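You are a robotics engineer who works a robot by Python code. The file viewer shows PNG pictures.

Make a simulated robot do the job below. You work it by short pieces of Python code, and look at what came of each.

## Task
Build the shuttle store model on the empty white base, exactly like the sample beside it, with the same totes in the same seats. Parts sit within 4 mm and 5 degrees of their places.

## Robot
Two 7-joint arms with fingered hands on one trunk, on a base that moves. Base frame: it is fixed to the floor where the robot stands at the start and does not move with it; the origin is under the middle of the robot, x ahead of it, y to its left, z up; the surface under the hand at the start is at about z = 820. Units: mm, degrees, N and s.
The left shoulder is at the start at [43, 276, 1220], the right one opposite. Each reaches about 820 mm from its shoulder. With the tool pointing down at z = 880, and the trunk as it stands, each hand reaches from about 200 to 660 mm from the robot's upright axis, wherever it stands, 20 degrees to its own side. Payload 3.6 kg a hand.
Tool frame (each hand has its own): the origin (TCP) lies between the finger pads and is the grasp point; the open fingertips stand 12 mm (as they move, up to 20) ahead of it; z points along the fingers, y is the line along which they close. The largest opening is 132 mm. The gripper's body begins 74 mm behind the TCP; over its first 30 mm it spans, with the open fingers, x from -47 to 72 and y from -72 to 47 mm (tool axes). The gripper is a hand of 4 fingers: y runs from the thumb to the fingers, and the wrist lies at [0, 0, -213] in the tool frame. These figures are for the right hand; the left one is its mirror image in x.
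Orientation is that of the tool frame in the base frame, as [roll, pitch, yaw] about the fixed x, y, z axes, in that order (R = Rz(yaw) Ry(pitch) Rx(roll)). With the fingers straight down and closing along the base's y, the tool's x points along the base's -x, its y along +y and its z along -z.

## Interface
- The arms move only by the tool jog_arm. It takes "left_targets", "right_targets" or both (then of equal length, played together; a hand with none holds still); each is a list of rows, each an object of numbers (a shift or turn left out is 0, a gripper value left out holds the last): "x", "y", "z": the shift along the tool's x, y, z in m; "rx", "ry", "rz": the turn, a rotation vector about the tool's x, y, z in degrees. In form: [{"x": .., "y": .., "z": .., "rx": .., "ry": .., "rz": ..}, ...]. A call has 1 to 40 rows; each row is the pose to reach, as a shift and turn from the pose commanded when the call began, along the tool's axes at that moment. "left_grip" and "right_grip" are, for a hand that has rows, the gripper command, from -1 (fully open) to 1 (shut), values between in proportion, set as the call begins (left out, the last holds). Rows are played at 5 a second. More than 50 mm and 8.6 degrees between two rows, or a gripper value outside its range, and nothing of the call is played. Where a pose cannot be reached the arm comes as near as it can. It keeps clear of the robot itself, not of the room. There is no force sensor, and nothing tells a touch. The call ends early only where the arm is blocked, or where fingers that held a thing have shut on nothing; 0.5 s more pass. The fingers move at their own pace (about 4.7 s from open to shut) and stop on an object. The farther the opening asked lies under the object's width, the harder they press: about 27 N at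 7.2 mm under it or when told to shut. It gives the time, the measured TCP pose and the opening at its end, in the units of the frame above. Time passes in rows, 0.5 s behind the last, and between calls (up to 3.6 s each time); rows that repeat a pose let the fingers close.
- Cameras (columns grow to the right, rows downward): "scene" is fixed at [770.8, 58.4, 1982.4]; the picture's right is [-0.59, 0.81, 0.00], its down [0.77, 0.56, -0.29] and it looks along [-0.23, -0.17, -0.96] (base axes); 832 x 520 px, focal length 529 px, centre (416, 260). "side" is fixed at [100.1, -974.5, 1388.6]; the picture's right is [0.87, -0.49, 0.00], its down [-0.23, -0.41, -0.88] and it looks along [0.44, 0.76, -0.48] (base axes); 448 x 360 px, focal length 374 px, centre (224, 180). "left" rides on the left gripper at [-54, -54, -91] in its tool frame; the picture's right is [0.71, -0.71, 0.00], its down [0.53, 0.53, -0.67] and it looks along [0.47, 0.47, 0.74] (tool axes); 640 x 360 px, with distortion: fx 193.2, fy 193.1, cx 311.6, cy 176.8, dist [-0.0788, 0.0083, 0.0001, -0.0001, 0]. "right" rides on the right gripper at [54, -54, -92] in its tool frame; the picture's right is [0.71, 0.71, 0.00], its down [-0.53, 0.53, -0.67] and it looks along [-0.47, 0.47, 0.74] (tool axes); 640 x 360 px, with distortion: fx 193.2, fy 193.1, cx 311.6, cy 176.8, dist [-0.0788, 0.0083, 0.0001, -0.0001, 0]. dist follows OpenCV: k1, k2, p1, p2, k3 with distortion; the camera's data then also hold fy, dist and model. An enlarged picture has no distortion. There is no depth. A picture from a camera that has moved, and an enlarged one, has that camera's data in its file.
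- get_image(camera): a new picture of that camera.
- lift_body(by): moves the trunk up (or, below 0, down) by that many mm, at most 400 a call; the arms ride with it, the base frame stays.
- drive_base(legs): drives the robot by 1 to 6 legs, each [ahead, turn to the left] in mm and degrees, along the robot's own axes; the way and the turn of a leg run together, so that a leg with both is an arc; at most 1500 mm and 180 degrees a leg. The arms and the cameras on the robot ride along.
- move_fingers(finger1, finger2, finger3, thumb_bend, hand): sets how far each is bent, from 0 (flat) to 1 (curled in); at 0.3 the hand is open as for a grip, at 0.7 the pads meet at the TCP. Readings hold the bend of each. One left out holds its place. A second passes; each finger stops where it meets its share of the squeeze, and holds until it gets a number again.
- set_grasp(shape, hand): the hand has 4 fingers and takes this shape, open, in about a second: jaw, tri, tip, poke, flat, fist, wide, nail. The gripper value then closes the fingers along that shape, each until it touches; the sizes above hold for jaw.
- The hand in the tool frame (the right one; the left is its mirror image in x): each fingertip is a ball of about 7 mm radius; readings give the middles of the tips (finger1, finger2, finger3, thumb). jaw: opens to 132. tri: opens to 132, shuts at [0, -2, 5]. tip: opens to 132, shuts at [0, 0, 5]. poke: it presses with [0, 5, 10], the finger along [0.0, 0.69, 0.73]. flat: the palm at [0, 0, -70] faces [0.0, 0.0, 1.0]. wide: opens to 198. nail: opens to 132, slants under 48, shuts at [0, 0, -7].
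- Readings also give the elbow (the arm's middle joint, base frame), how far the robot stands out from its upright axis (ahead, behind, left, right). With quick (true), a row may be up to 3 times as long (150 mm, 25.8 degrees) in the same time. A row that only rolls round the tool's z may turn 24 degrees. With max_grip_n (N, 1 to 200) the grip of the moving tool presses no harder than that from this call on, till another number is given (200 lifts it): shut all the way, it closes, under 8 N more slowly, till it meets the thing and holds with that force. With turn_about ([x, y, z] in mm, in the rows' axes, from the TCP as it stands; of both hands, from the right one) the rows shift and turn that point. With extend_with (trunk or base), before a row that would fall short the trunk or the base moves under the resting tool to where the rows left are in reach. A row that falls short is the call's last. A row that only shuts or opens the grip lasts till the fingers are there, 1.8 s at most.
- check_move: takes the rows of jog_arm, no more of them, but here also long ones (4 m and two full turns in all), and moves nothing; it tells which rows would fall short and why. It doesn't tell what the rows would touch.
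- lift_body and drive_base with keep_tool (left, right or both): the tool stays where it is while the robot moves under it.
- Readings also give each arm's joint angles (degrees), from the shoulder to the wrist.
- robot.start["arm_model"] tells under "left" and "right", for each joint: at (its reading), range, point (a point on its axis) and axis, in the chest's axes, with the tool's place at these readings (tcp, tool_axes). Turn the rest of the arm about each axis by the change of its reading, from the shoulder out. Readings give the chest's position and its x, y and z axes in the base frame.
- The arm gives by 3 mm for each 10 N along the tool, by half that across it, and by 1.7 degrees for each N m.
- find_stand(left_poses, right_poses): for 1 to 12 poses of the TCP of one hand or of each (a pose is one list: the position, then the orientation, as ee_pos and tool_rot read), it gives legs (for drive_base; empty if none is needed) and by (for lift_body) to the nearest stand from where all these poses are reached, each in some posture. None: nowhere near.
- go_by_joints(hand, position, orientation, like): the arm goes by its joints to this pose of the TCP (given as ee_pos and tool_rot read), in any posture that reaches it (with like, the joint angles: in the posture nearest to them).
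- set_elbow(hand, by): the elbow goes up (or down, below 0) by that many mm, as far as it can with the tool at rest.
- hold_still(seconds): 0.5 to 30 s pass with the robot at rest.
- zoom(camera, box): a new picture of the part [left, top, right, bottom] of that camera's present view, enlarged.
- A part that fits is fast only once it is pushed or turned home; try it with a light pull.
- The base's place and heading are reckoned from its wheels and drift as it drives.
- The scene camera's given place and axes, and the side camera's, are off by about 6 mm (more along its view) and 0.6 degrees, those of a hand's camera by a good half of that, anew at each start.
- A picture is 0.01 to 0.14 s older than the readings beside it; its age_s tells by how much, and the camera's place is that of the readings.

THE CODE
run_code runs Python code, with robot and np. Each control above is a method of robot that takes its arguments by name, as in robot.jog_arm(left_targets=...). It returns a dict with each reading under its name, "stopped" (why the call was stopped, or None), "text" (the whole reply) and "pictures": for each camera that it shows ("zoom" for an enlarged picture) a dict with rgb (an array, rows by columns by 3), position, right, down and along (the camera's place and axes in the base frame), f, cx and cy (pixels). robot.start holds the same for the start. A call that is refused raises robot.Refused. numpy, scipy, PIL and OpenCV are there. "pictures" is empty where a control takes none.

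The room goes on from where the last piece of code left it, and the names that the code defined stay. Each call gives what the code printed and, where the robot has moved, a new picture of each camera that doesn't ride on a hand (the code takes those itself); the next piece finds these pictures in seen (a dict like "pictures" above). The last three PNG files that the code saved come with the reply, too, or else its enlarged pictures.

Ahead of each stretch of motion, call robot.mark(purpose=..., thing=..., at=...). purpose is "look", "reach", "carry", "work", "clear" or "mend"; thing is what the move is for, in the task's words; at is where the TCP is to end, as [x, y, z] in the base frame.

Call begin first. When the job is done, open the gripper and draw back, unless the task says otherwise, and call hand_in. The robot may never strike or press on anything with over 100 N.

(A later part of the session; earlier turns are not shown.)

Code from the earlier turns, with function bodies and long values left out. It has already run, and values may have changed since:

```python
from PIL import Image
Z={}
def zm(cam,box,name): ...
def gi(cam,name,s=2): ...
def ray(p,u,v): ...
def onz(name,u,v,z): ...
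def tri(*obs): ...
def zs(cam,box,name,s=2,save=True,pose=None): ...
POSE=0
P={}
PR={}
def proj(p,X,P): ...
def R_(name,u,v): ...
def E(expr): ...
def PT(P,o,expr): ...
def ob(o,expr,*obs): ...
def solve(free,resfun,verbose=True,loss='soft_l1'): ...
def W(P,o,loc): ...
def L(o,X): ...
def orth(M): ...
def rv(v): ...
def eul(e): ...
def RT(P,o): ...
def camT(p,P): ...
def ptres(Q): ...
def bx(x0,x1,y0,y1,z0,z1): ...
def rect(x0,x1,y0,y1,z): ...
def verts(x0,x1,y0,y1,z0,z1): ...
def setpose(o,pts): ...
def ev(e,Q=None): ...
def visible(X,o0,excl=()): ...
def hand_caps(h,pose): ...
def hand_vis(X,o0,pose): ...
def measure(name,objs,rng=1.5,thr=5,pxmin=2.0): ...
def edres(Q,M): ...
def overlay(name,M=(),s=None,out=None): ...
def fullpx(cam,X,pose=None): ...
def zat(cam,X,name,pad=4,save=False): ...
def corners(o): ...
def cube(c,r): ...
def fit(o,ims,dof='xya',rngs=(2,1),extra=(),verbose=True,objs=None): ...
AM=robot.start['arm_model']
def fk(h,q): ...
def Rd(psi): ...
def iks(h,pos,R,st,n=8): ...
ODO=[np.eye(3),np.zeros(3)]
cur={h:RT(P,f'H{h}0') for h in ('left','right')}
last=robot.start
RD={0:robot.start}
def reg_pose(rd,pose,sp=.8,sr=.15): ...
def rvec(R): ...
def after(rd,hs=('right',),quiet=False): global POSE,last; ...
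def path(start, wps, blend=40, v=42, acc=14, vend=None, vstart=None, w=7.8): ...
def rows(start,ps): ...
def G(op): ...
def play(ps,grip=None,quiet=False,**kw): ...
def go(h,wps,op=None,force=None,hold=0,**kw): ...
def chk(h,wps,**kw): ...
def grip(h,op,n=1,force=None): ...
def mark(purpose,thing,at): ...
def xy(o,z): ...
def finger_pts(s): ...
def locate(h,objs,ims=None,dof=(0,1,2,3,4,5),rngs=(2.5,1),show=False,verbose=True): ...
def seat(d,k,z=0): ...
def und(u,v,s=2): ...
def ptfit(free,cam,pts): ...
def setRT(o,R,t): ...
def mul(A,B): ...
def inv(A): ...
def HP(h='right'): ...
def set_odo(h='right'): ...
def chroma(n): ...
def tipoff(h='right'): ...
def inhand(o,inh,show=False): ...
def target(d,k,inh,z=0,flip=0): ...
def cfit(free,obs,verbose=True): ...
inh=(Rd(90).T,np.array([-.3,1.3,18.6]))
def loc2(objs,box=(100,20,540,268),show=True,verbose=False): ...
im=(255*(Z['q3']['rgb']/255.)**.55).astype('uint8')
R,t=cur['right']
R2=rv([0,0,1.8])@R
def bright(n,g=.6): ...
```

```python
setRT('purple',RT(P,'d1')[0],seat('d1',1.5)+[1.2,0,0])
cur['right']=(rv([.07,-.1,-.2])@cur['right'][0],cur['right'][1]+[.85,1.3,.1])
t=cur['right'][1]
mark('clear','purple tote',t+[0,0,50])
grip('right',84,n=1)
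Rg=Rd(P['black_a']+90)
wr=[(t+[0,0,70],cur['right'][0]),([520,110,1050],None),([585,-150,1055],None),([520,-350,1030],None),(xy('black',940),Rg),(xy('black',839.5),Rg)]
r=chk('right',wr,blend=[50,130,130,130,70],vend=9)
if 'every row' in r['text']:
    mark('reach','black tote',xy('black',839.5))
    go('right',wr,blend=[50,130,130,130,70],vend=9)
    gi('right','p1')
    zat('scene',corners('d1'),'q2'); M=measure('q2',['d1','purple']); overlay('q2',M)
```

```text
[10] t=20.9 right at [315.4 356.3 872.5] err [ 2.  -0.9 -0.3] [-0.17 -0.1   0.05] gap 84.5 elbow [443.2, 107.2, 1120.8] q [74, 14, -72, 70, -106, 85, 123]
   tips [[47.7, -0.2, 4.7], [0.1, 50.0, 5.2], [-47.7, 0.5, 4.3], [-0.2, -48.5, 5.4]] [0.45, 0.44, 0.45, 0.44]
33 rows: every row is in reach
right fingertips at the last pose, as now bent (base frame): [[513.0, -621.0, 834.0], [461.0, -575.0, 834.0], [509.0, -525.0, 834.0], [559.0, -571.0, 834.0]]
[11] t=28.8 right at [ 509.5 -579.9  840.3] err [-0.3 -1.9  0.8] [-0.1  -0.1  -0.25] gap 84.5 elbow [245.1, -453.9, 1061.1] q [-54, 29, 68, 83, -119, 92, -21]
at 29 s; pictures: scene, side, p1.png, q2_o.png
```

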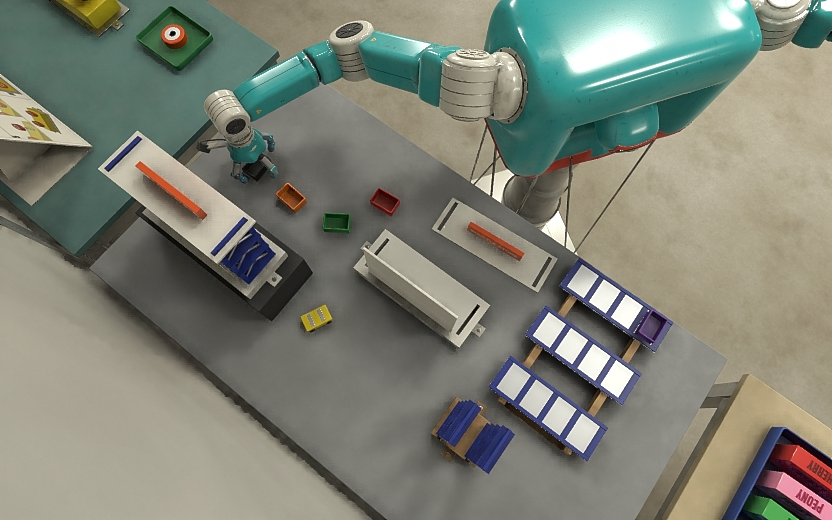

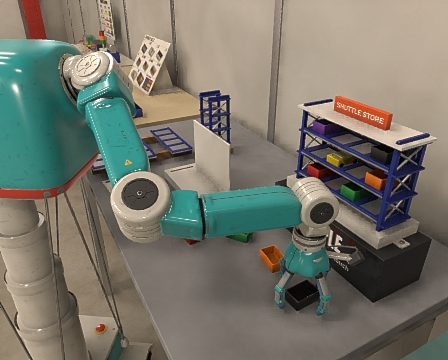

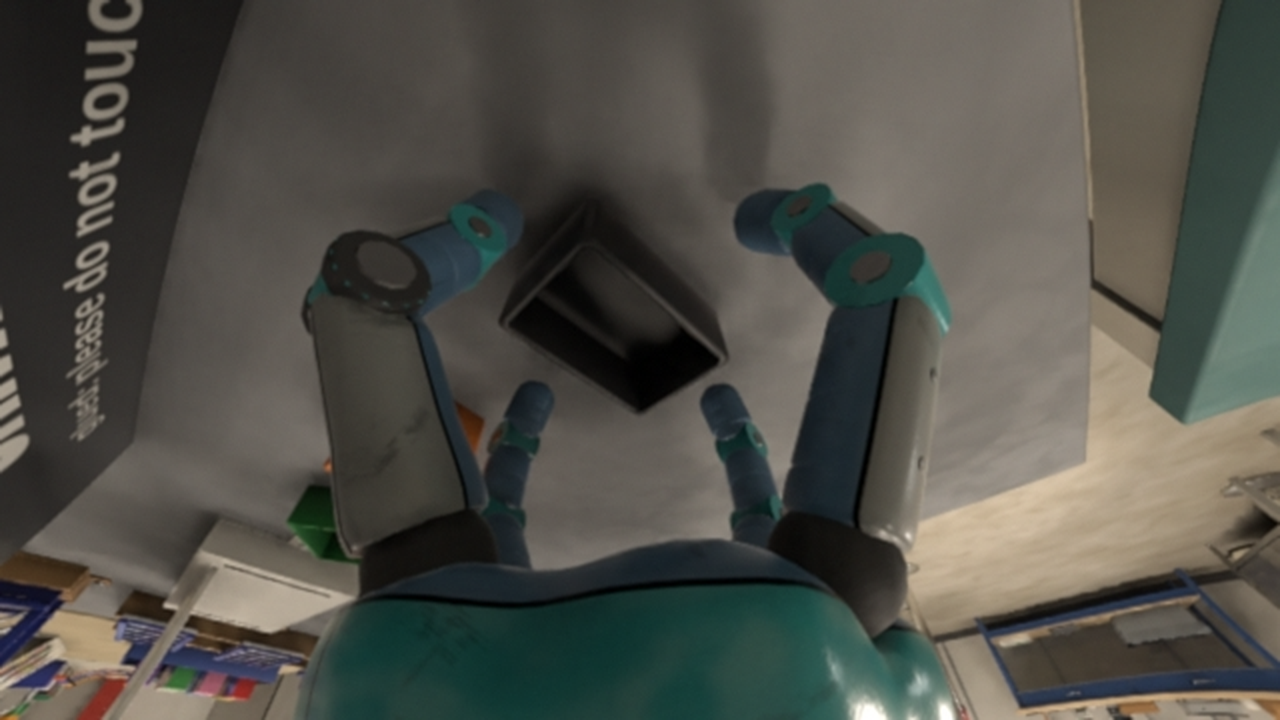

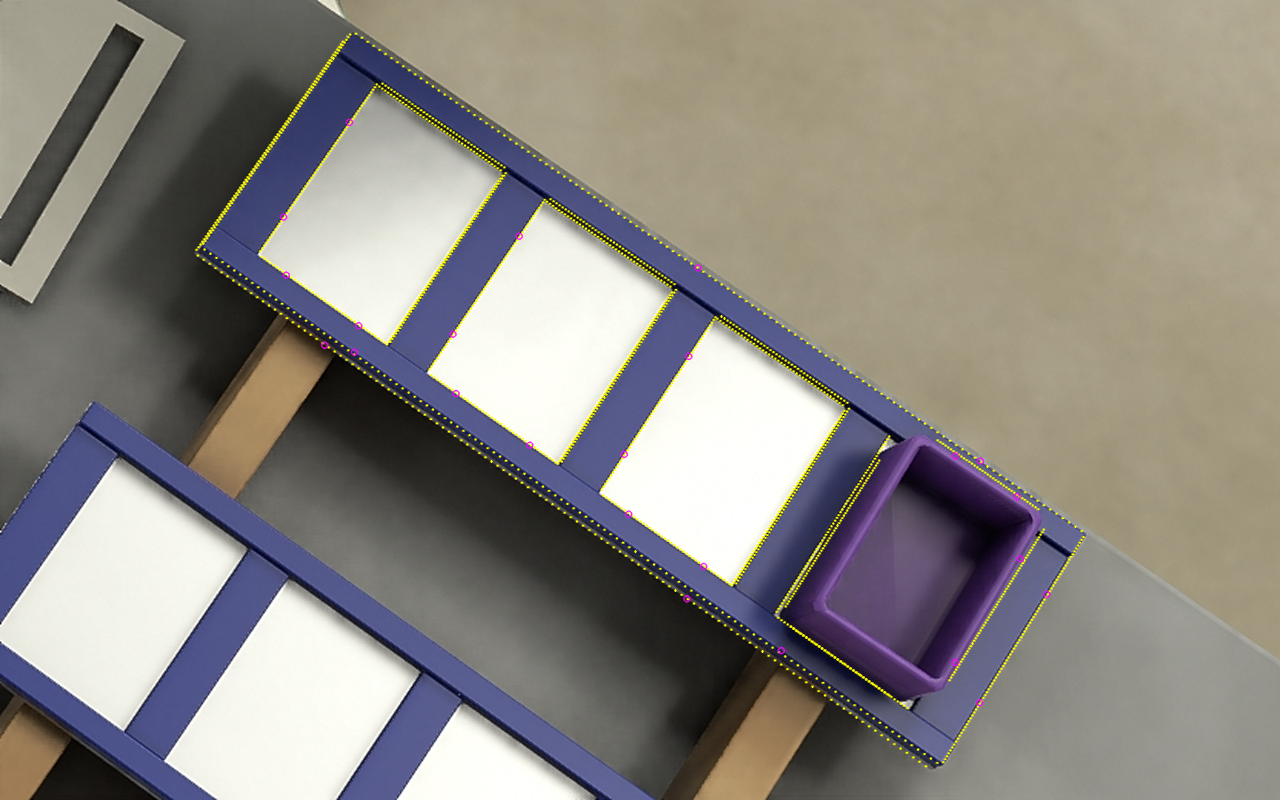

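```python
grip('right',28,n=2,force=10)
def inh0(z=18.6,psi=90): return (Rd(psi).T,np.array([*tipoff(),z]))
inh=inh0()
T=target('d1',-1.5,inh,12)
wr=[(xy('black',940),cur['right'][0]),([520,-350,1035],None),([585,-150,1062],None),([510,70,1050],None),(T[1]+[0,0,70],T[0]),(T[1],T[0])]
r=chk('right',wr,blend=[70,130,130,130,60],vend=8)
if 'every row' in r['text']:
    mark('carry','black tote',T[1]-[0,0,12])
    go('right',wr,blend=[70,130,130,130,60],vend=8)
    inh=inh0(); print(inh[1])
    setRT('black',*mul(HP(),inh))
    M=loc2(['d1','d2','roof'],box=(60,0,580,290))
    setRT('black',*mul(HP(),inh))
    zat('right',corners('black'),'q3',pad=10)
    Z['q3']['rgb']=(255*(Z['q3']['rgb']/255.)**.6).astype('uint8'); M=measure('q3',['black'],3);overlay('q3',M)
```

```text
[12] t=30.3 right at [ 509.3 -579.8  840.4] err [-0.5 -1.8  0.9] [-0.    0.   -0.35] gap 49.5 elbow [245.1, -453.9, 1061.1] q [-54, 29, 68, 84, -119, 92, -21]
   tips [[24.3, 0.1, 4.6], [-0.1, 35.5, 5.1], [-24.4, 0.7, 3.5], [-1.1, -33.3, 5.3]] [0.6, 0.53, 0.6, 0.54]
30 rows: right hand would fall short: row 23, 24, 25, 26, 27, 28, 29, 30 (row 23: joint 1, 2 at its end (1 is at the shoulder); short by 32.0 mm and 0.0 degrees; another posture of the arm reaches the last pose; with extend_with the robot looks for a place from which the rows are in reach)
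right fingertips at the last pose, as now bent (base frame): [[304.0, 171.0, 880.0], [269.0, 196.0, 879.0], [305.0, 220.0, 880.0], [337.0, 194.0, 879.0]]
at 30 s; pictures: scene, side
```

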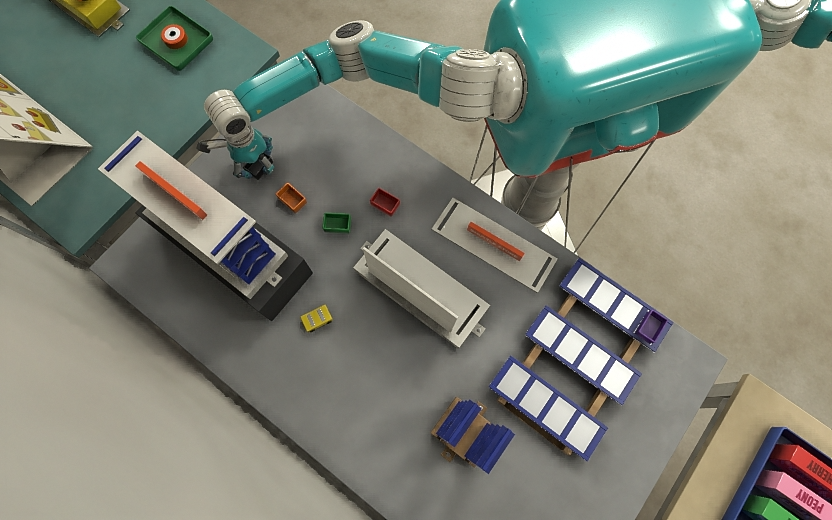

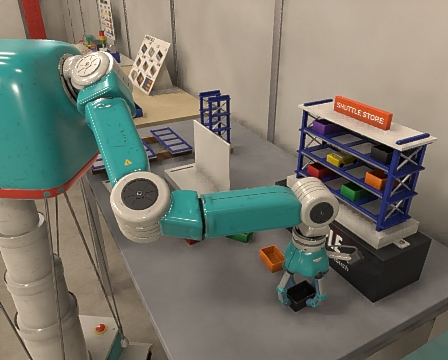

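```python
def ok(h,wps,**kw):
    p=path(cur[h],wps,**kw)
    if len(p)>40: return 'long'
    t=robot.check_move(**{h+'_targets':rows(cur[h],p)})['text']; return 'OK %d'%len(p) if 'every row' in t else t[t.find('('):][:110]
end=[(T[1]+[0,0,50],T[0]),(T[1],T[0])]
for mids in ([[520,-350,990],[570,-190,1050],[540,20,1045]],[[500,-350,930],[465,-150,930],[450,50,930]],[[490,-350,900],[465,-150,900],[450,50,920]],[[520,-350,1010],[620,-210,1050],[600,0,1050]],[[520,-350,980],[500,-150,990],[470,50,980]],[[520,-350,1000],[530,-190,1050],[500,20,1045]]):
    print(mids,ok('right',[(xy('black',920),cur['right'][0])]+[(m,None) for m in mids]+end,blend=[50,130,130,130,50],vend=8))
```

```text
[[520, -350, 990], [570, -190, 1050], [540, 20, 1045]] (row 22: joint 1, 2 at its end (1 is at the shoulder); short by 19.0 mm and 0.0 degrees; another posture of th
[[500, -350, 930], [465, -150, 930], [450, 50, 930]] (row 11: joint 1, 4 at its end (1 is at the shoulder); short by 22.0 mm and 0.0 degrees; another posture of th
[[490, -350, 900], [465, -150, 900], [450, 50, 920]] (row 11: joint 1, 4 at its end (1 is at the shoulder); short by 11.0 mm and 0.0 degrees; another posture of th
[[520, -350, 1010], [620, -210, 1050], [600, 0, 1050]] (row 23: joint 1, 2 at its end (1 is at the shoulder); short by 21.0 mm and 0.0 degrees; another posture of th
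[[520, -350, 980], [500, -150, 990], [470, 50, 980]] (row 13: joint 1, 4 at its end (1 is at the shoulder); short by 41.0 mm and 0.0 degrees; another posture of th
[[520, -350, 1000], [530, -190, 1050], [500, 20, 1045]] (row 21: joint 1, 2 at its end (1 is at the shoulder); short by 10.0 mm and 0.0 degrees; another posture of th
at 30 s; pictures: scene, side
```

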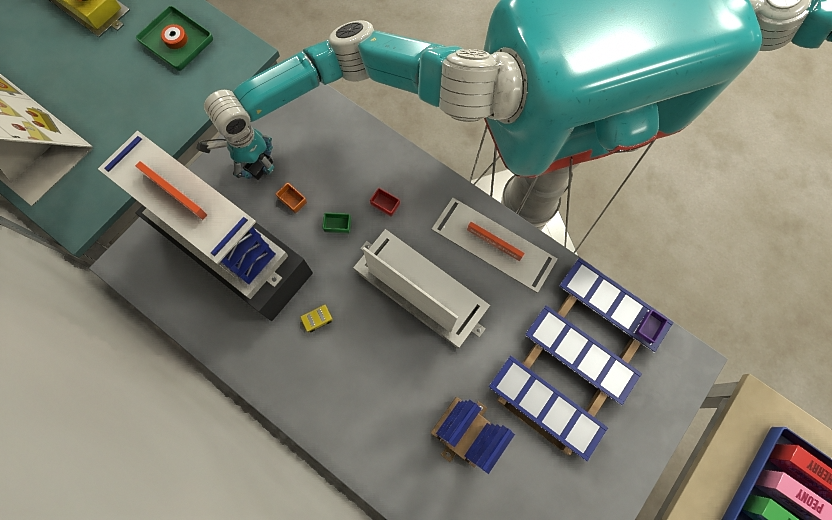

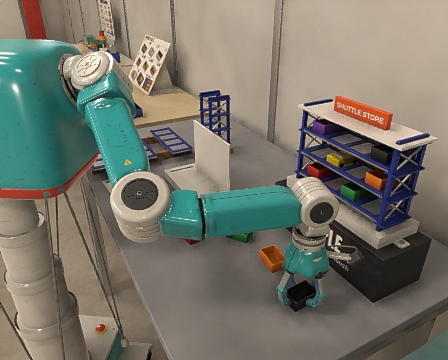

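```python
mark('carry','black tote',T[1]-[0,0,12])
z0=last['chest position'][2]
rd=robot.lift_body(by=100)
for h in cur: cur[h]=(cur[h][0],cur[h][1]+[0,0,100])
after(rd); print(rd['chest position'],z0,rd['right_fingertips'])
for mids in ([[480,-350,925],[455,-150,915],[430,50,925]],[[480,-350,900],[460,-150,890],[430,50,920]],[[450,-350,910],[420,-150,900],[400,50,925]],[[520,-350,990],[570,-190,1050],[540,20,1045]]):
    print(mids,ok('right',[(m,None) for m in mids]+end,blend=[130,130,130,50],vend=8))
```

```text
[13] t=32.1 right at [ 509.5 -579.6  939.2] err [-0.3 -1.6 -0.3] [-0.    0.   -0.35] gap 49.1 elbow [245.8, -480.8, 1221.5] q [-66, 36, 54, 83, -104, 78, -15]
[35.8, -22.0, 1297.1] 1195.7 [[24.3, 0.1, 4.6], [-0.1, 35.5, 5.1], [-24.4, 0.7, 3.5], [-1.1, -33.3, 5.3]]
[[480, -350, 925], [455, -150, 915], [430, 50, 925]] OK 25
[[480, -350, 900], [460, -150, 890], [430, 50, 920]] OK 25
[[450, -350, 910], [420, -150, 900], [400, 50, 925]] (row 13: joint 4 at its end (1 is at the shoulder); short by 41.0 mm and 0.0 degrees; another posture of the a
[[520, -350, 990], [570, -190, 1050], [540, 20, 1045]] OK 27
at 32 s; pictures: scene, side
```

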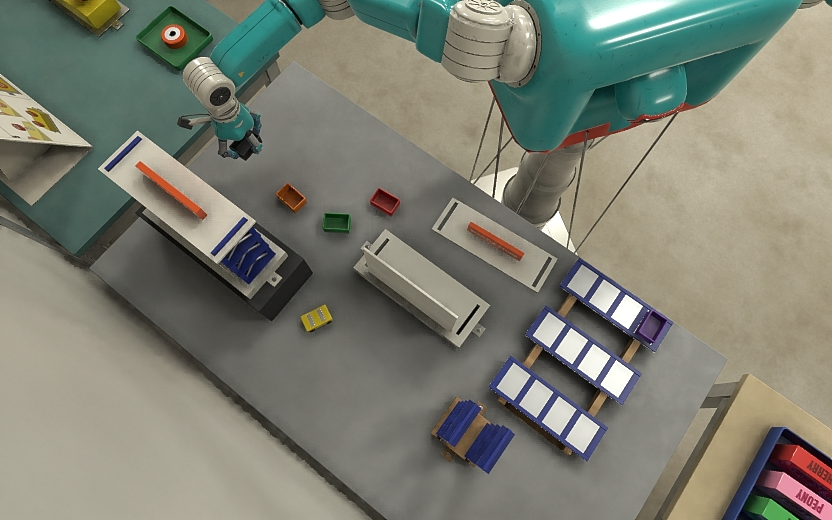

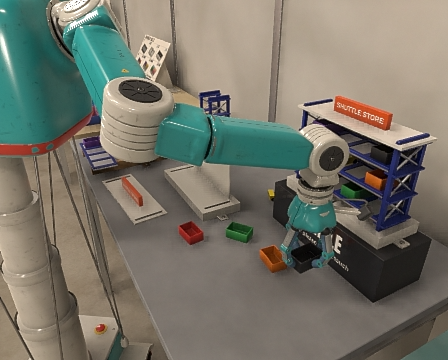

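```python
go('right',[(m,None) for m in [[480,-350,920],[458,-150,905],[430,50,920]]]+end,blend=[130,130,130,50],vend=8)
def hover_meas(o,objs,psi=90,z=18.6,show=True):
    global inh
    inh=inh0(z,psi); setRT(o,*mul(HP(),inh))
    loc2(objs,box=(60,0,580,290),show=show)
    setRT(o,*mul(HP(),inh))
    n=f'{o}_in{POSE}'; zat('right',corners(o),n,pad=10)
    Z[n]['rgb']=(255*(Z[n]['rgb']/255.)**.7).astype('uint8')
    if o!='black': n=chroma(n)
    for d,sg in zip('xyzrpa',(1.5,1.5,.6,1.5,1.5,2)): PR[f'{o}_{d}']=(P[f'{o}_{d}'],sg)
    M=fit(o,[n],dof='xyzrpa',rngs=(3,2,1,.8)); overlay(n,M)
    for d in 'xyzrpa': PR.pop(f'{o}_{d}')
    r=mul(inv(HP()),RT(P,o)); print('  in hand',r[1].round(2),rvec(r[0]@inh[0].T).round(2),'tips',tipoff()); return r
r=hover_meas('black',['d1','d2','roof'])
```

```text
[14] t=37.6 right at [308.1 189.7 885.1] err [-0.  -1.5  0.3] [ 0.1   0.1  -0.25] gap 49.1 elbow [481.9, -33.0, 1092.2] q [41, 26, -65, 106, -132, 95, 134]
  true [306.38 192.1  885.17] vs cmd [-1.75  0.93  0.39] [ 0.1   0.09 -0.22]
black_x=305.43(0.14) black_y=192.39(0.15) black_z=864.99(0.17) black_r=0.20(0.68) black_p=-0.03(0.55) black_a=-1.42(0.41)
  n 4 rms 0.4 med 0.29
  in hand [-0.23  0.93 20.18] [ 0.11 -0.11 -0.26] tips [-0.05  1.1 ]
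at 38 s; pictures: scene, side, q14_o.png, black_in14_o.png
```

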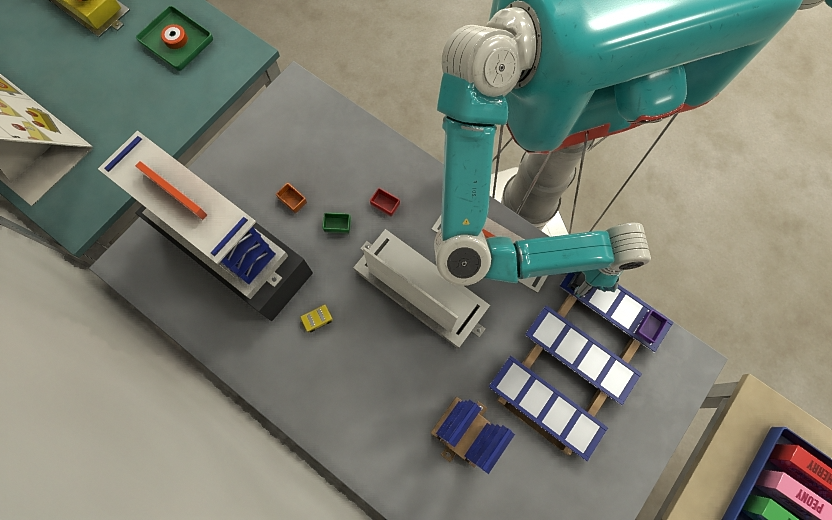

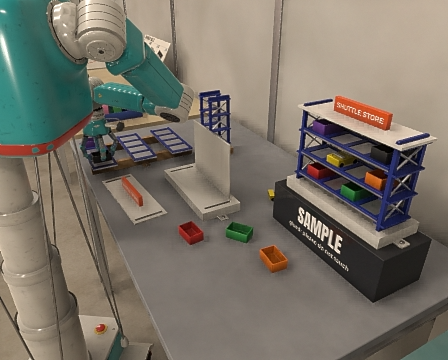

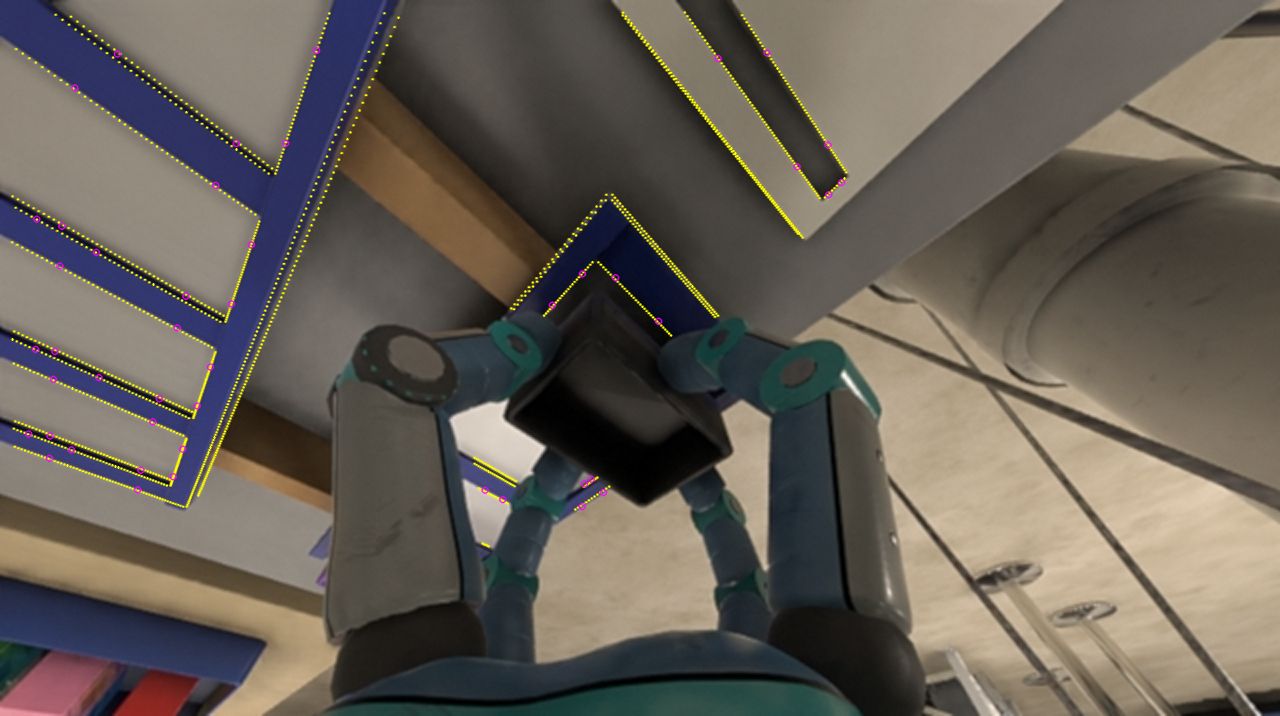

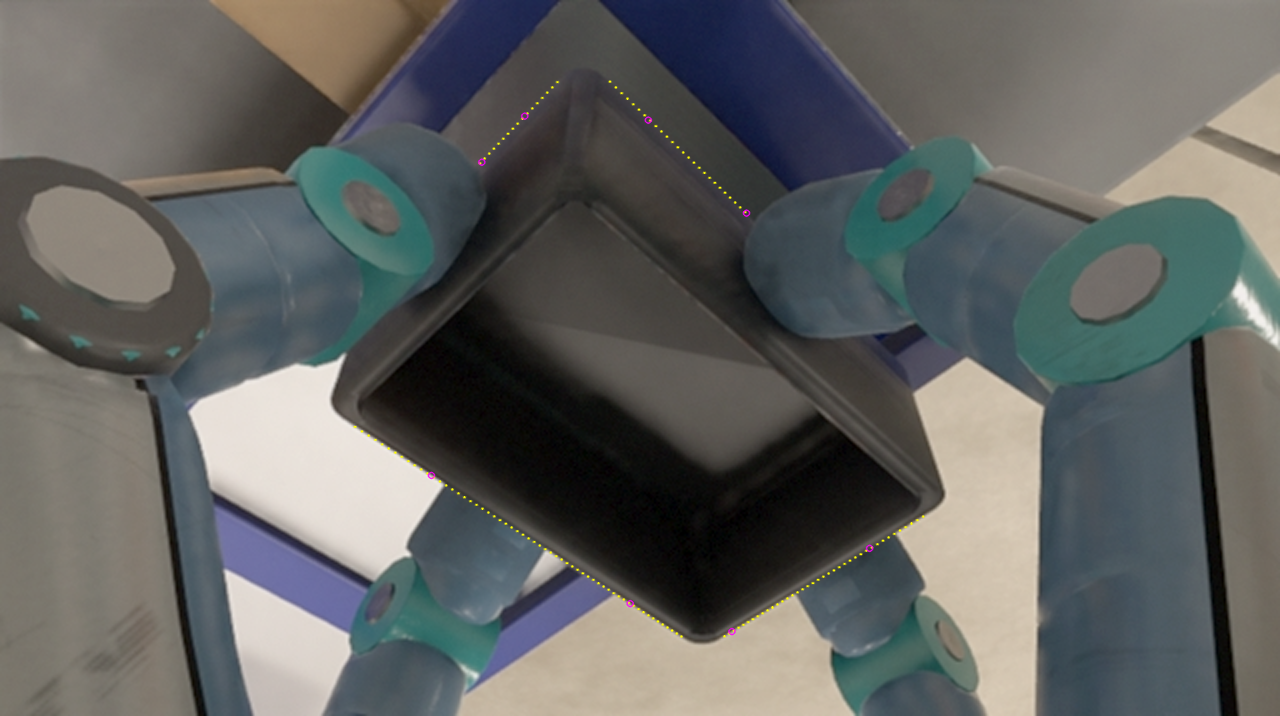

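```python
def settle(o,d,k,r,gain=.8,dx=0.,dz=.2,flip=0):
    Tt=target(d,k,(r[0],r[1]),dz,flip); H=HP(); now=RT(P,o)
    a=rvec(RT(P,d)[0]@rv([0,0,180*flip])@now[0].T)[2]
    dd=seat(d,k,dz)+[dx,0,0]-now[1]; dd[:2]*=gain
    print('  move',dd,a)
    go('right',[(cur['right'][1]+[dd[0],dd[1],dd[2]*.45],rv([0,0,a])@cur['right'][0]),(cur['right'][1]+dd,rv([0,0,a])@cur['right'][0])],acc=5,blend=3)
    setRT(o,*mul(HP(),r))
def check_seat(o,d,k,r,objs):
    loc2(objs,box=(60,0,580,290),show=False); setRT(o,*mul(HP(),r))
    print('  off seat',L(d,RT(P,o)[1])-[0,k*P['stP'],34],P[o+'_a']-P[d+'_a'])
    zat('right',corners(o),'q3',pad=14);bright('q3')
settle('black','d1',-1.5,r)
check_seat('black','d1',-1.5,r,['d1','d2','roof'])
```

```text
move [  1.28  -0.92 -10.61] -0.04668108117760263
[15] t=38.7 right at [310.9 188.4 875.3] err [ 1.5 -1.9  1.2] [ 0.   0.  -0.1] gap 49.7 elbow [482.2, -36.5, 1090.5] q [41, 27, -66, 105, -132, 94, 133]
  true [308.39 190.01 875.05] vs cmd [-1.02 -0.24  0.87] [ 0.02 -0.15 -0.11]
  off seat [ 0.51 -0.96  0.65] 0.11137982458420637
at 39 s; pictures: scene, side, q3.png
```

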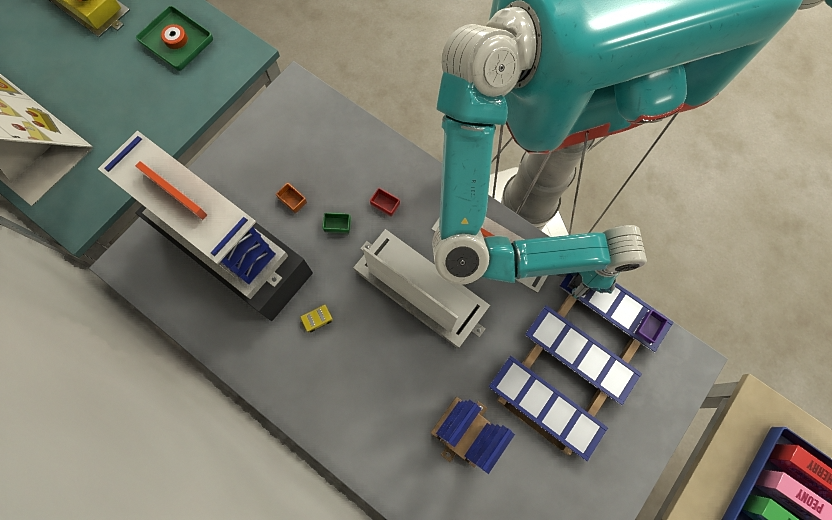

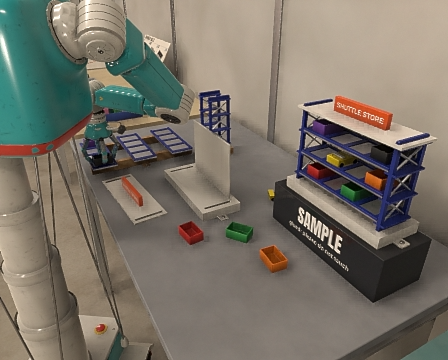

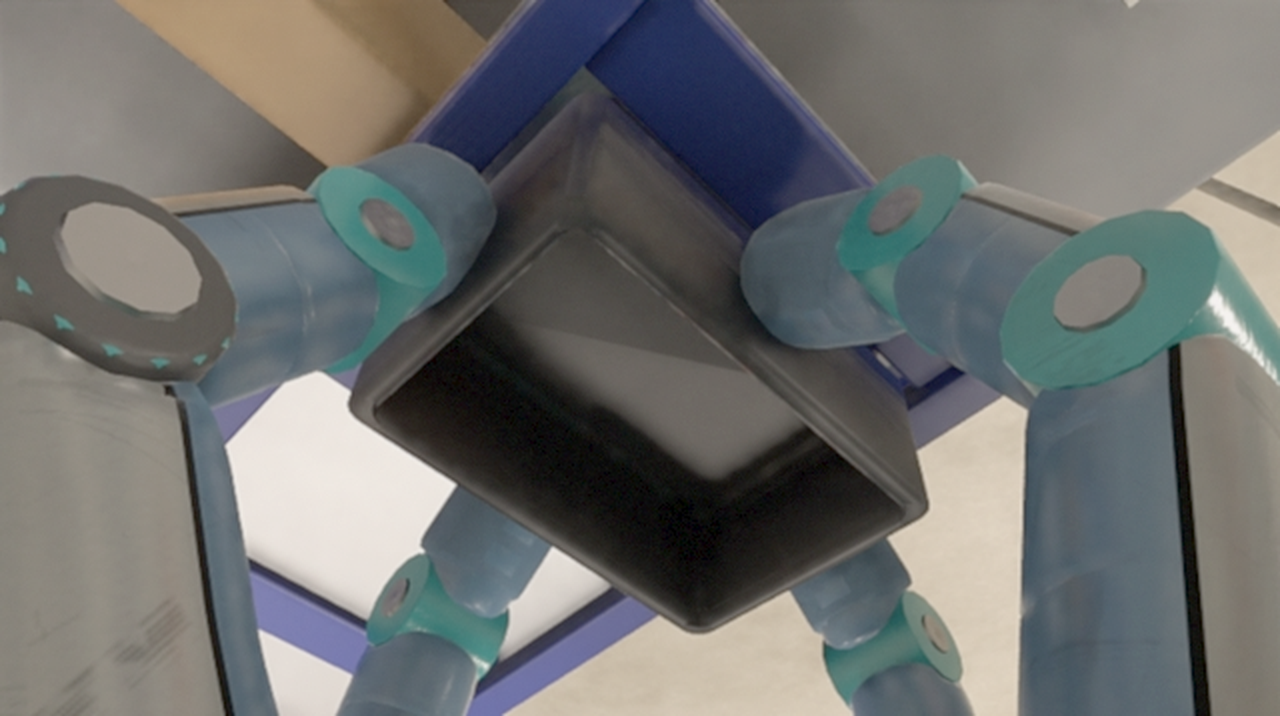

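```python
def chest(rd=None):
    rd=rd or last; return ODO[0]@np.array(rd['chest axes']).T,ODO[0]@np.array(rd['chest position'])+ODO[1]
def fkJ(h,q):
    m=AM[h];R=np.eye(3);t=np.zeros(3);pts=[];axs=[]
    for i in range(7):
        p=np.array(m['point'][i]);ax=np.array(m['axis'][i]);ax=ax/np.linalg.norm(ax);pts.append(R@p+t);axs.append(R@ax)
        Ri=rv(ax*(q[i]-m['at'][i])); t=R@(p-Ri@p)+t; R=R@Ri
    tp=R@np.array(m['tcp'])+t; J=np.array([np.concatenate([np.cross(a,tp-p),a*300]) for a,p in zip(axs,pts)]).T
    return R@np.array(m['tool_axes']).T,tp,np.array(pts),J
def simarm(h,q,ps,ch=None):
    ch=ch or chest(); q=np.array(q,float); rg=np.array(AM[h]['range']); out=[]
    for Tp in ps:
        Rt,tt=mul(inv(ch),Tp)
        for it in range(12):
            R,t,pts,J=fkJ(h,q); e=np.concatenate([tt-t,np.radians(rvec(Rt@R.T))*300]); n=np.linalg.norm(e)
            if n<.2: break
            e*=min(1,12/n); dq=np.degrees(J.T@np.linalg.solve(J@J.T+4*np.eye(6),e)); k=((q+dq<rg[:,0])|(q+dq>rg[:,1]))
            if k.any(): J=J*~k; dq=np.degrees(J.T@np.linalg.solve(J@J.T+4*np.eye(6),e))
            q=np.clip(q+dq,rg[:,0],rg[:,1])
        out.append((q.copy(),pts@ch[0].T+ch[1],n))
    return out
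def clearance(sim,boxes):
    best=(1e9,)
    for i,(q,p,n) in enumerate(sim):
        S=[(c,58) for c in np.linspace(p[1],p[3],6)]+[(p[3],75)]+[(c,48) for c in np.linspace(p[3],p[5],7)]
        for nm,(o,b) in boxes.items():
            b=np.array(b).reshape(3,2)
            for c,r_ in S:
                l=L(o,c); d=np.linalg.norm(l-np.clip(l,b[:,0],b[:,1]))-r_
                if d<best[0]: best=(round(d),nm,i,p[3].round(0).tolist())
    return best
BX={'wall':('base',(38,43,-112,112,0,189)),'smp':('smp',(-58,58,-145,145,0,220)),'sign':('smp',(-6,6,-70,70,0,243)),'fA':('fA',(-40,40,-13,13,0,220)),'fB':('fB',(-40,40,-13,13,0,220))}
ps=path((Rd(92),xy('black',939.5)),[(m,None) for m in []]+[(np.array(m),None) for m in [[480,-350,920],[458,-150,905],[430,50,920]]]+end,blend=[130,130,130,50],vend=8) if 0 else path((Rd(92),np.array([509.8,-578,939.5])),[(m,None) for m in [[480,-350,920],[458,-150,905],[430,50,920]]]+end,blend=[130,130,130,50],vend=8)
sim=simarm('right',RD[13]['right_joint angles'],ps); print(sim[-1][0].round(),RD[14]['right_joint angles'],clearance(sim,BX))
for s_,p_ in list(zip(sim,ps))[::3]: print(p_[1].round(),s_[1][3].round(),s_[0].round())
t=cur['right'][1]; Rg=Rd(P['red_a']+90)
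wr=[(t+[0,0,55],cur['right'][0]),([425,40,915],None),([455,-140,895],None),(xy('red',890),Rg),(xy('red',839.5),Rg)]
for psi in (P['red_a']+90,P['red_a']+180):
    wr[-1]=(wr[-1][0],Rd(psi));wr[-2]=(wr[-2][0],Rd(psi))
    sim=simarm('right',last['right_joint angles'],path(cur['right'],wr,blend=[40,130,100,40],vend=9)); print(ok('right',wr,blend=[40,130,100,40],vend=9),sim[-1][0].round(),clearance(sim,BX))
```

```text
[  28.   17.  -49.  105. -147.  107.  119.] [41.4, 26.5, -64.9, 106.3, -131.7, 95.0, 133.6] (31, 'wall', 18, [457.0, -145.0, 1039.0])
[ 509. -570.  939.] [ 240. -486. 1217.] [ -66.   35.   55.   86. -106.   79.  -14.]
[ 496. -476.  931.] [ 213. -477. 1201.] [ -66.   29.   51.  107. -113.   81.    4.]
[ 481. -355.  921.] [ 215. -463. 1168.] [ -61.   27.   41.  126. -124.   86.   26.]
[ 467. -234.  911.] [ 255. -431. 1109.] [ -48.   27.   26.  138. -137.   97.   46.]
[ 453. -113.  909.] [ 314. -354. 1041.] [ -27.   26.    8.  140. -149.  111.   63.]
[432.   7. 917.] [ 417. -265. 1031.] [  -4.   33.  -16.  134. -146.  115.   91.]
[375. 114. 927.] [ 457. -145. 1039.] [  19.   29.  -37.  123. -142.  115.  113.]
[310. 189. 921.] [ 428.  -60. 1043.] [  29.   17.  -46.  110. -144.  113.  121.]
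[308. 191. 885.] [ 423.  -67. 1037.] [  28.   17.  -49.  105. -147.  107.  119.]
OK 18 [ -62.   66.   -9.  131. -150.   49.  171.] (28, 'wall', 4, [531.0, -134.0, 1108.0])
OK 18 [ -51.   85.  -31.  131. -162.   40.  109.] (35, 'wall', 3, [525.0, -89.0, 1113.0])
at 39 s; pictures: scene, side
```

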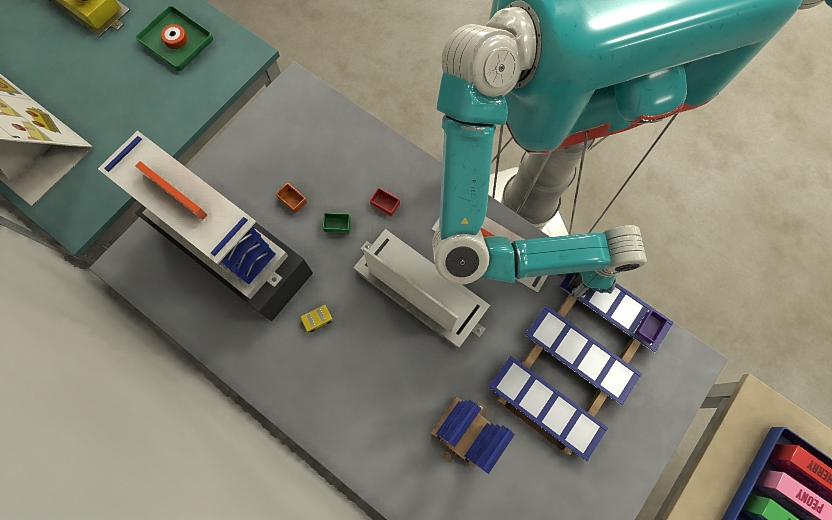

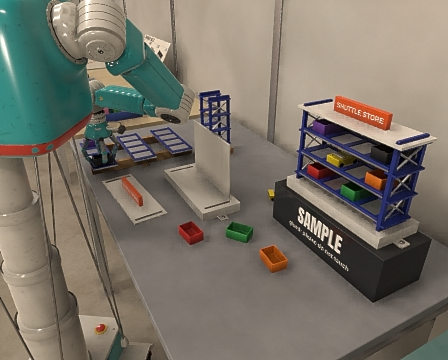

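```python
def release(o):
    t=cur['right'][1]; mark('clear',o,t+[0,0,50]); grip('right',84,n=1)
def safe_go(wr,boxes=None,h='right',minc=12,**kw):
    pk={k:v for k,v in kw.items() if k not in('op','force','hold')}
    s=ok(h,wr,**pk); c=clearance(simarm(h,last[h+'_joint angles'],path(cur[h],wr,**pk)),boxes or BX); print('  check',s,c)
    if not s.startswith('OK') or c[0]<minc: raise RuntimeError('not played')
    return go(h,wr,**kw)
release('black tote')
Rg=Rd(P['red_a']+90)
wr=[(t+[0,0,55],cur['right'][0]),([425,40,915],None),([455,-140,895],None),(xy('red',890),Rg),(xy('red',839.5),Rg)]
mark('reach','red tote',xy('red',839.5))
safe_go(wr,blend=[40,130,100,40],vend=9)
gi('right','p1')
T=target('d2',1.5,(Rd(90).T,np.array([0,1,20])),12)
print(ok('right',[(xy('red',890),Rg),([455,-130,900],None),([450,120,925],None),(T[1]+[0,0,40],T[0]),(T[1],T[0])],blend=[40,100,130,40],vend=8))
```

```text
[16] t=40.0 right at [311.5 188.7 873.6] err [ 2.1 -1.6 -0.5] [ 0.1 -0.  -0.1] gap 82.5 elbow [480.4, -37.1, 1089.9] q [41, 27, -66, 105, -133, 94, 133]
   tips [[47.6, 0.2, 4.8], [0.4, 49.3, 4.4], [-47.6, 0.1, 5.0], [-0.4, -47.4, 5.4]] [0.45, 0.44, 0.45, 0.45]
  check OK 18 (28, 'wall', 4, [531.0, -134.0, 1108.0])
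[17] t=44.1 right at [ 404.  -277.2  841. ] err [-1.5 -0.1  1.5] [-0.1  -0.01 -0.04] gap 82.9 elbow [232.7, -468.8, 1182.5] q [-63, 33, 9, 131, -145, 68, 137]
OK 21
at 44 s; pictures: scene, side, p1.png
```

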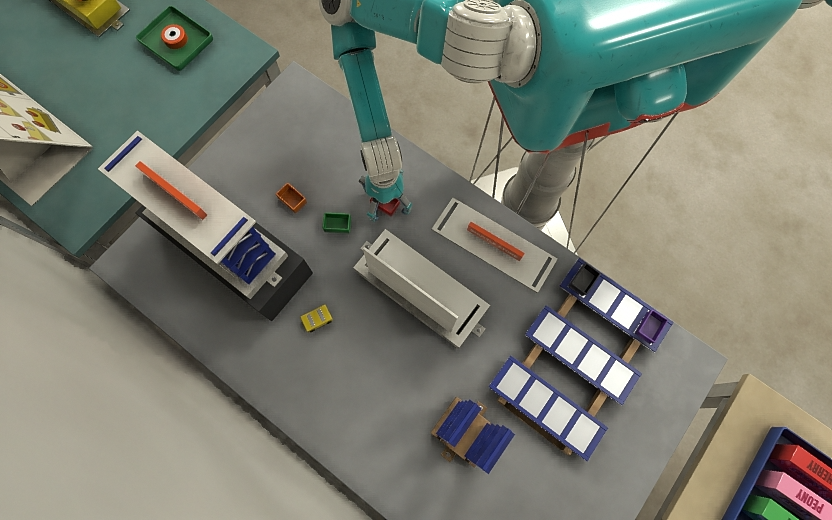

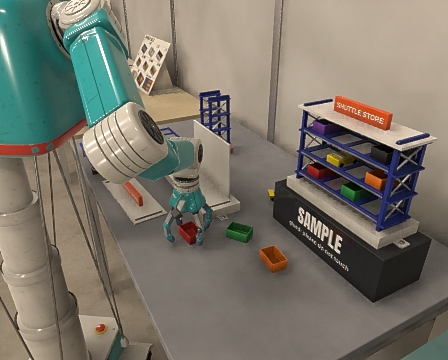

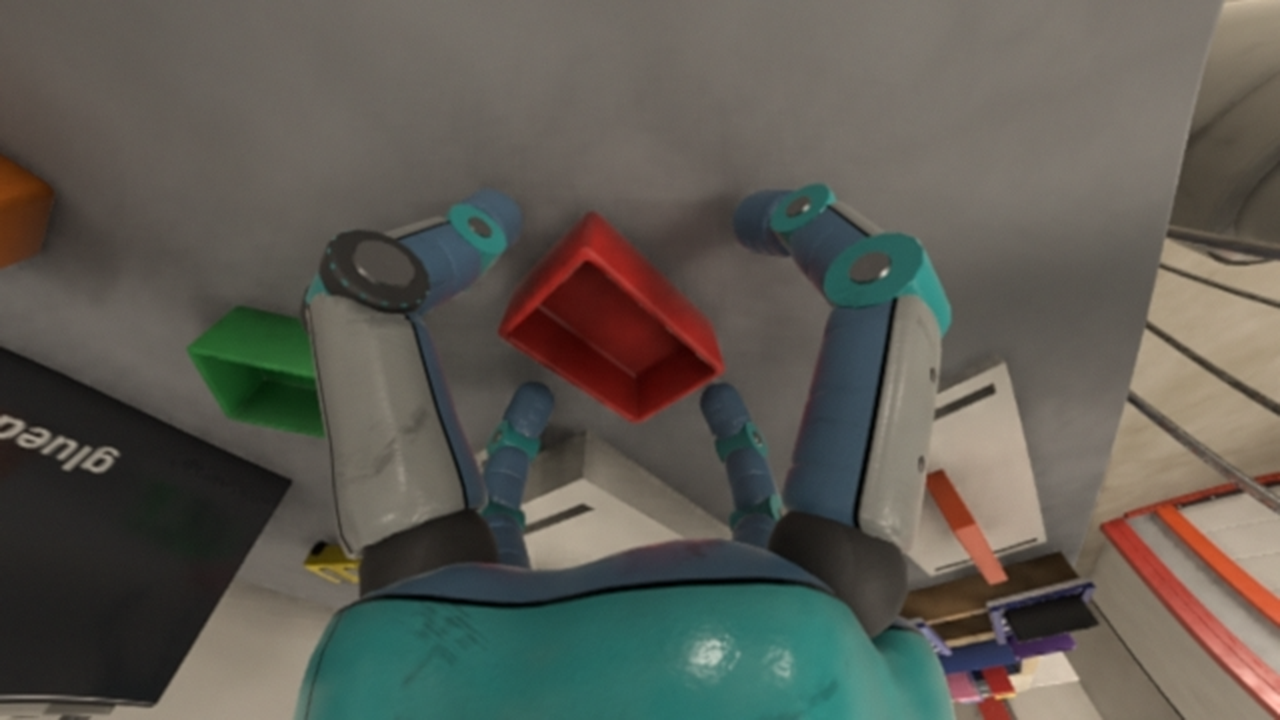

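```python
grip('right',28,n=2,force=10)
T=target('d2',1.5,inh0(20),11); T=(T[0],T[1]+[.8,0,-.5])
mark('carry','red tote',T[1]-[0,0,11])
safe_go([(xy('red',890),Rg),([455,-130,900],None),([450,120,925],None),(T[1]+[0,0,40],T[0]),(T[1],T[0])],blend=[40,100,130,40],vend=8)
r=hover_meas('red',['d1','d2','d3'],z=20)
```

```text
[18] t=45.7 right at [ 403.3 -277.9  840.1] err [-2.2 -0.8  0.6] [-0.1  -0.01 -0.04] gap 49.3 elbow [232.7, -468.8, 1182.5] q [-63, 34, 10, 131, -144, 68, 137]
   tips [[23.5, -0.3, 3.0], [0.6, 36.1, 4.4], [-27.6, 0.6, 3.5], [-0.3, -32.1, 5.7]] [0.61, 0.52, 0.58, 0.54]
  check OK 21 (18, 'wall', 11, [478.0, -162.0, 1055.0])
[19] t=50.4 right at [450.6 352.1 886.2] err [ 1.4 -1.2  1.5] [ 0.    0.1  -0.37] gap 49.2 elbow [435.2, 71.3, 1151.6] q [59, 12, -51, 47, -127, 83, 95]
  true [449.69 352.76 885.02] vs cmd [ 0.49 -0.54  0.34] [ 0.08 -0.14 -0.11]
red_x=449.95(0.14) red_y=353.71(0.21) red_z=866.43(0.19) red_r=-2.65(0.93) red_p=4.20(0.61) red_a=1.37(0.39)
  n 4 rms 2.18 med 0.96
  in hand [-0.93 -0.19 18.59] [-4.27  2.83 -3.02] tips [-2.05  2.  ]
at 50 s; pictures: scene, side, q19_o.png, red_in19c_o.png
```

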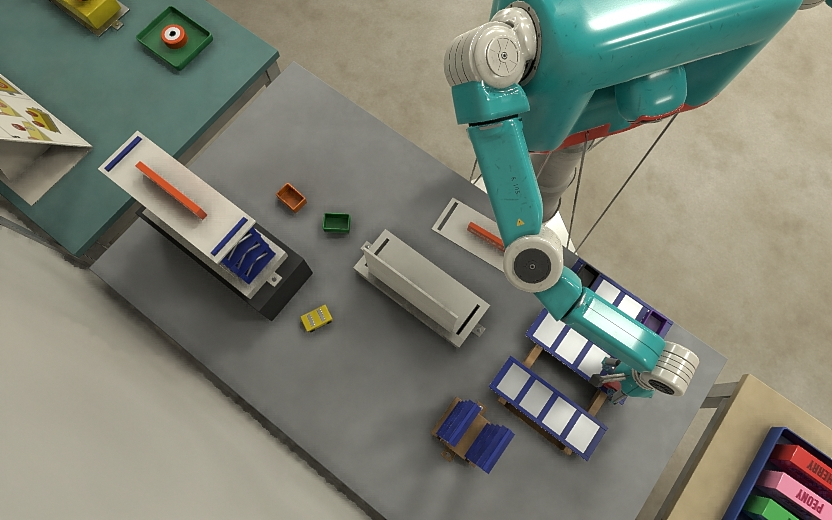

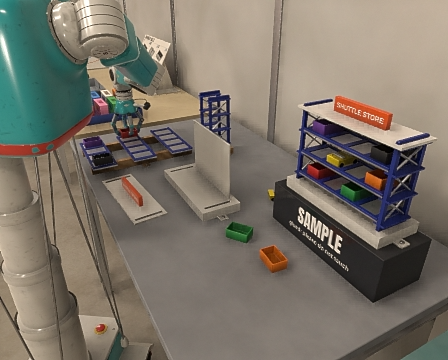

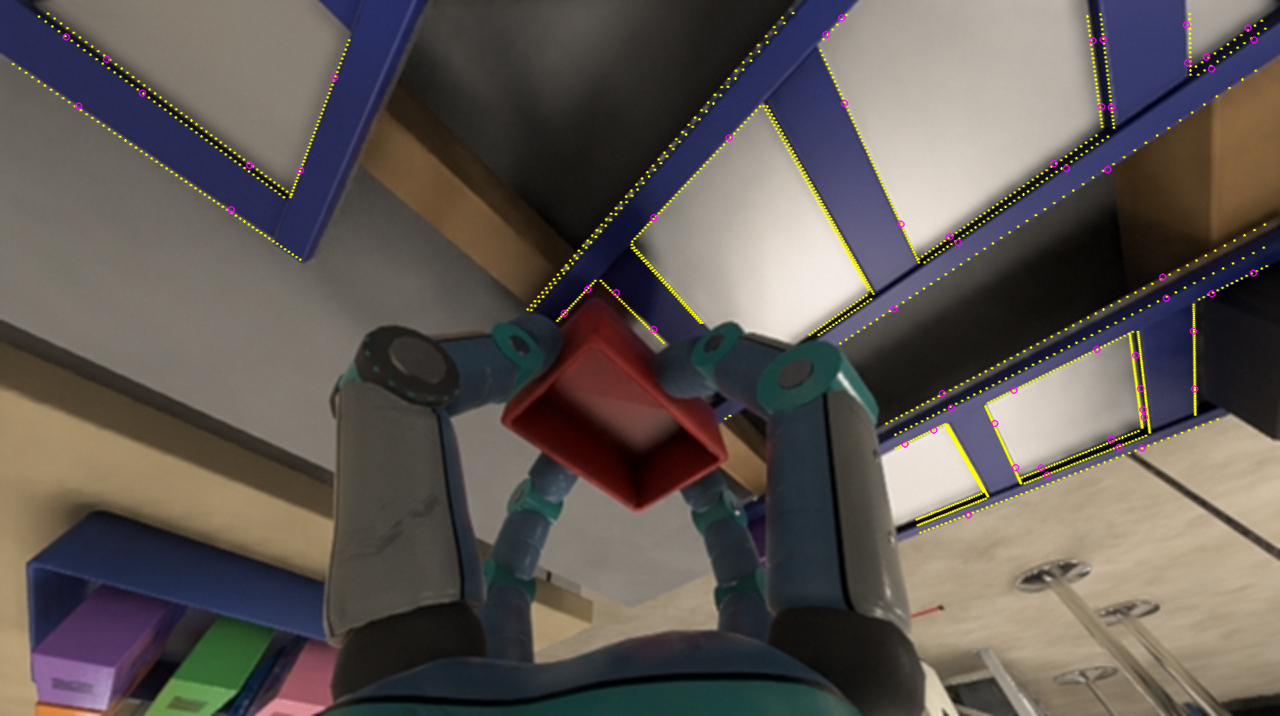

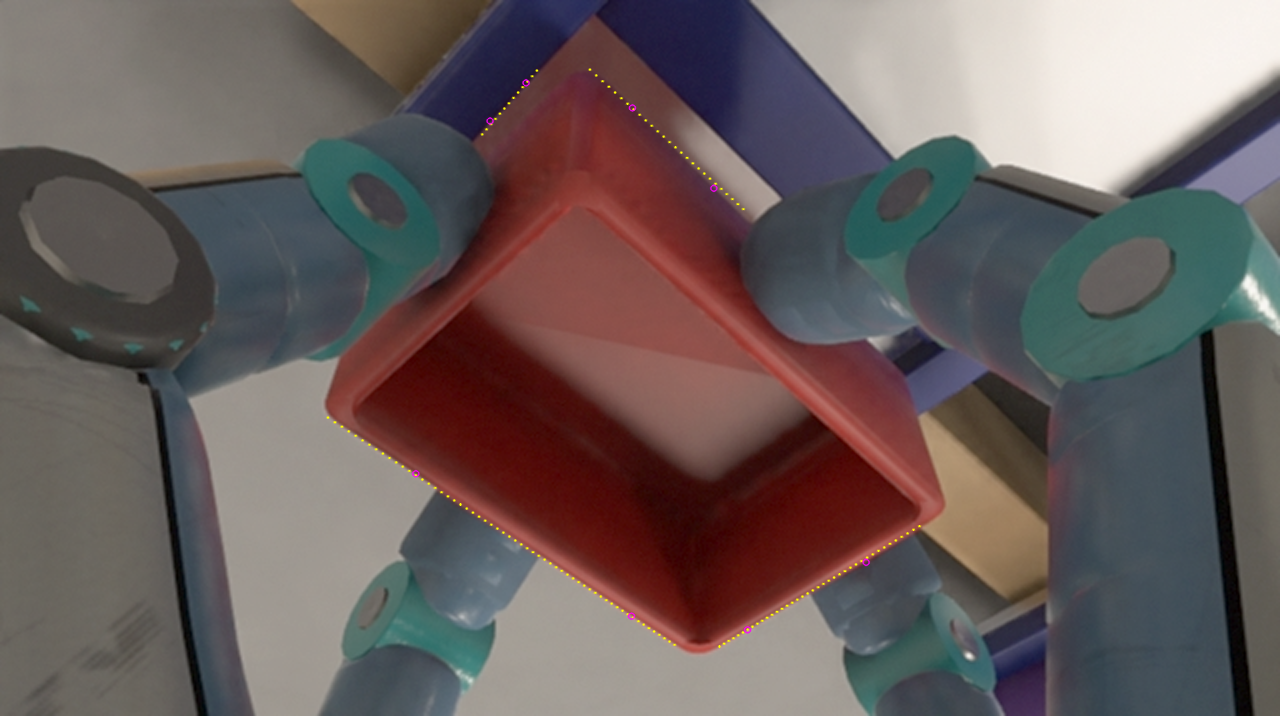

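```python
def tote_corners(o,pts,z=19.5):
    n=f'{o}_in{POSE}'; i0=inh0(z); setRT(o,*mul(HP(),i0))
    for d,sg in zip('xyzrpa',(1.,1.,.8,1.5,1.5,2)): PR[f'{o}_{d}']=(P[f'{o}_{d}'],sg)
    cfit([f'{o}_{d}' for d in 'xyzrpa'],[(o,e,n,*p) for e,p in zip(['cL,-cW,cH','cL,cW,cH','-cL,cW,cH','-cL,-cW,cH','cl,-cw,0.5','-cl,-cw,0.5'],pts)])
    for d in 'xyzrpa': PR.pop(f'{o}_{d}')
    r=mul(inv(HP()),RT(P,o)); print('  in hand',r[1].round(2),rvec(r[0]@i0[0].T).round(2),'tips',tipoff()); return r
r=tote_corners('red',[(579,180),(325,410),(698,654),(945,508),(584,72),(905,381)])
print(L('d2',RT(P,'red')[1])-[0,1.5*P['stP'],34])
assert abs(P['red_a']-P['d2_a'])<3 and np.linalg.norm(r[1][:2]-tipoff())<1.5
settle('red','d2',1.5,r,gain=.7)
check_seat('red','d2',1.5,r,['d1','d2','d3'])
```

```text
red_x=448.34(0.30) red_y=355.22(0.29) red_z=865.41(0.41) red_r=0.53(0.55) red_p=-0.83(0.46) red_a=-2.48(0.31)
[-1.2 -0.7  0.7  0.9  0.7 -0.1 -0.4  1.   1.5 -0.5 -0.7 -0.4]
  in hand [-2.39  1.47 19.61] [ 0.69 -0.43  0.92] tips [-2.05  2.  ]
[ 1.89 -0.13 11.19]
  move [ -1.32   0.13 -11.02] 1.027438570294647
[20] t=51.7 right at [449.8 352.9 874.2] err [ 1.9 -0.5  0.6] [-0.2  0.  -0. ] gap 49.4 elbow [433.7, 76.4, 1152.3] q [59, 11, -51, 44, -127, 81, 92]
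  true [448.77 353.03 873.27] vs cmd [ 0.88 -0.4  -0.39] [-0.08 -0.17  0.13]
  off seat [ 0.92  0.02 -0.57] 0.23164806815869166
at 52 s; pictures: scene, side, q3.png
```

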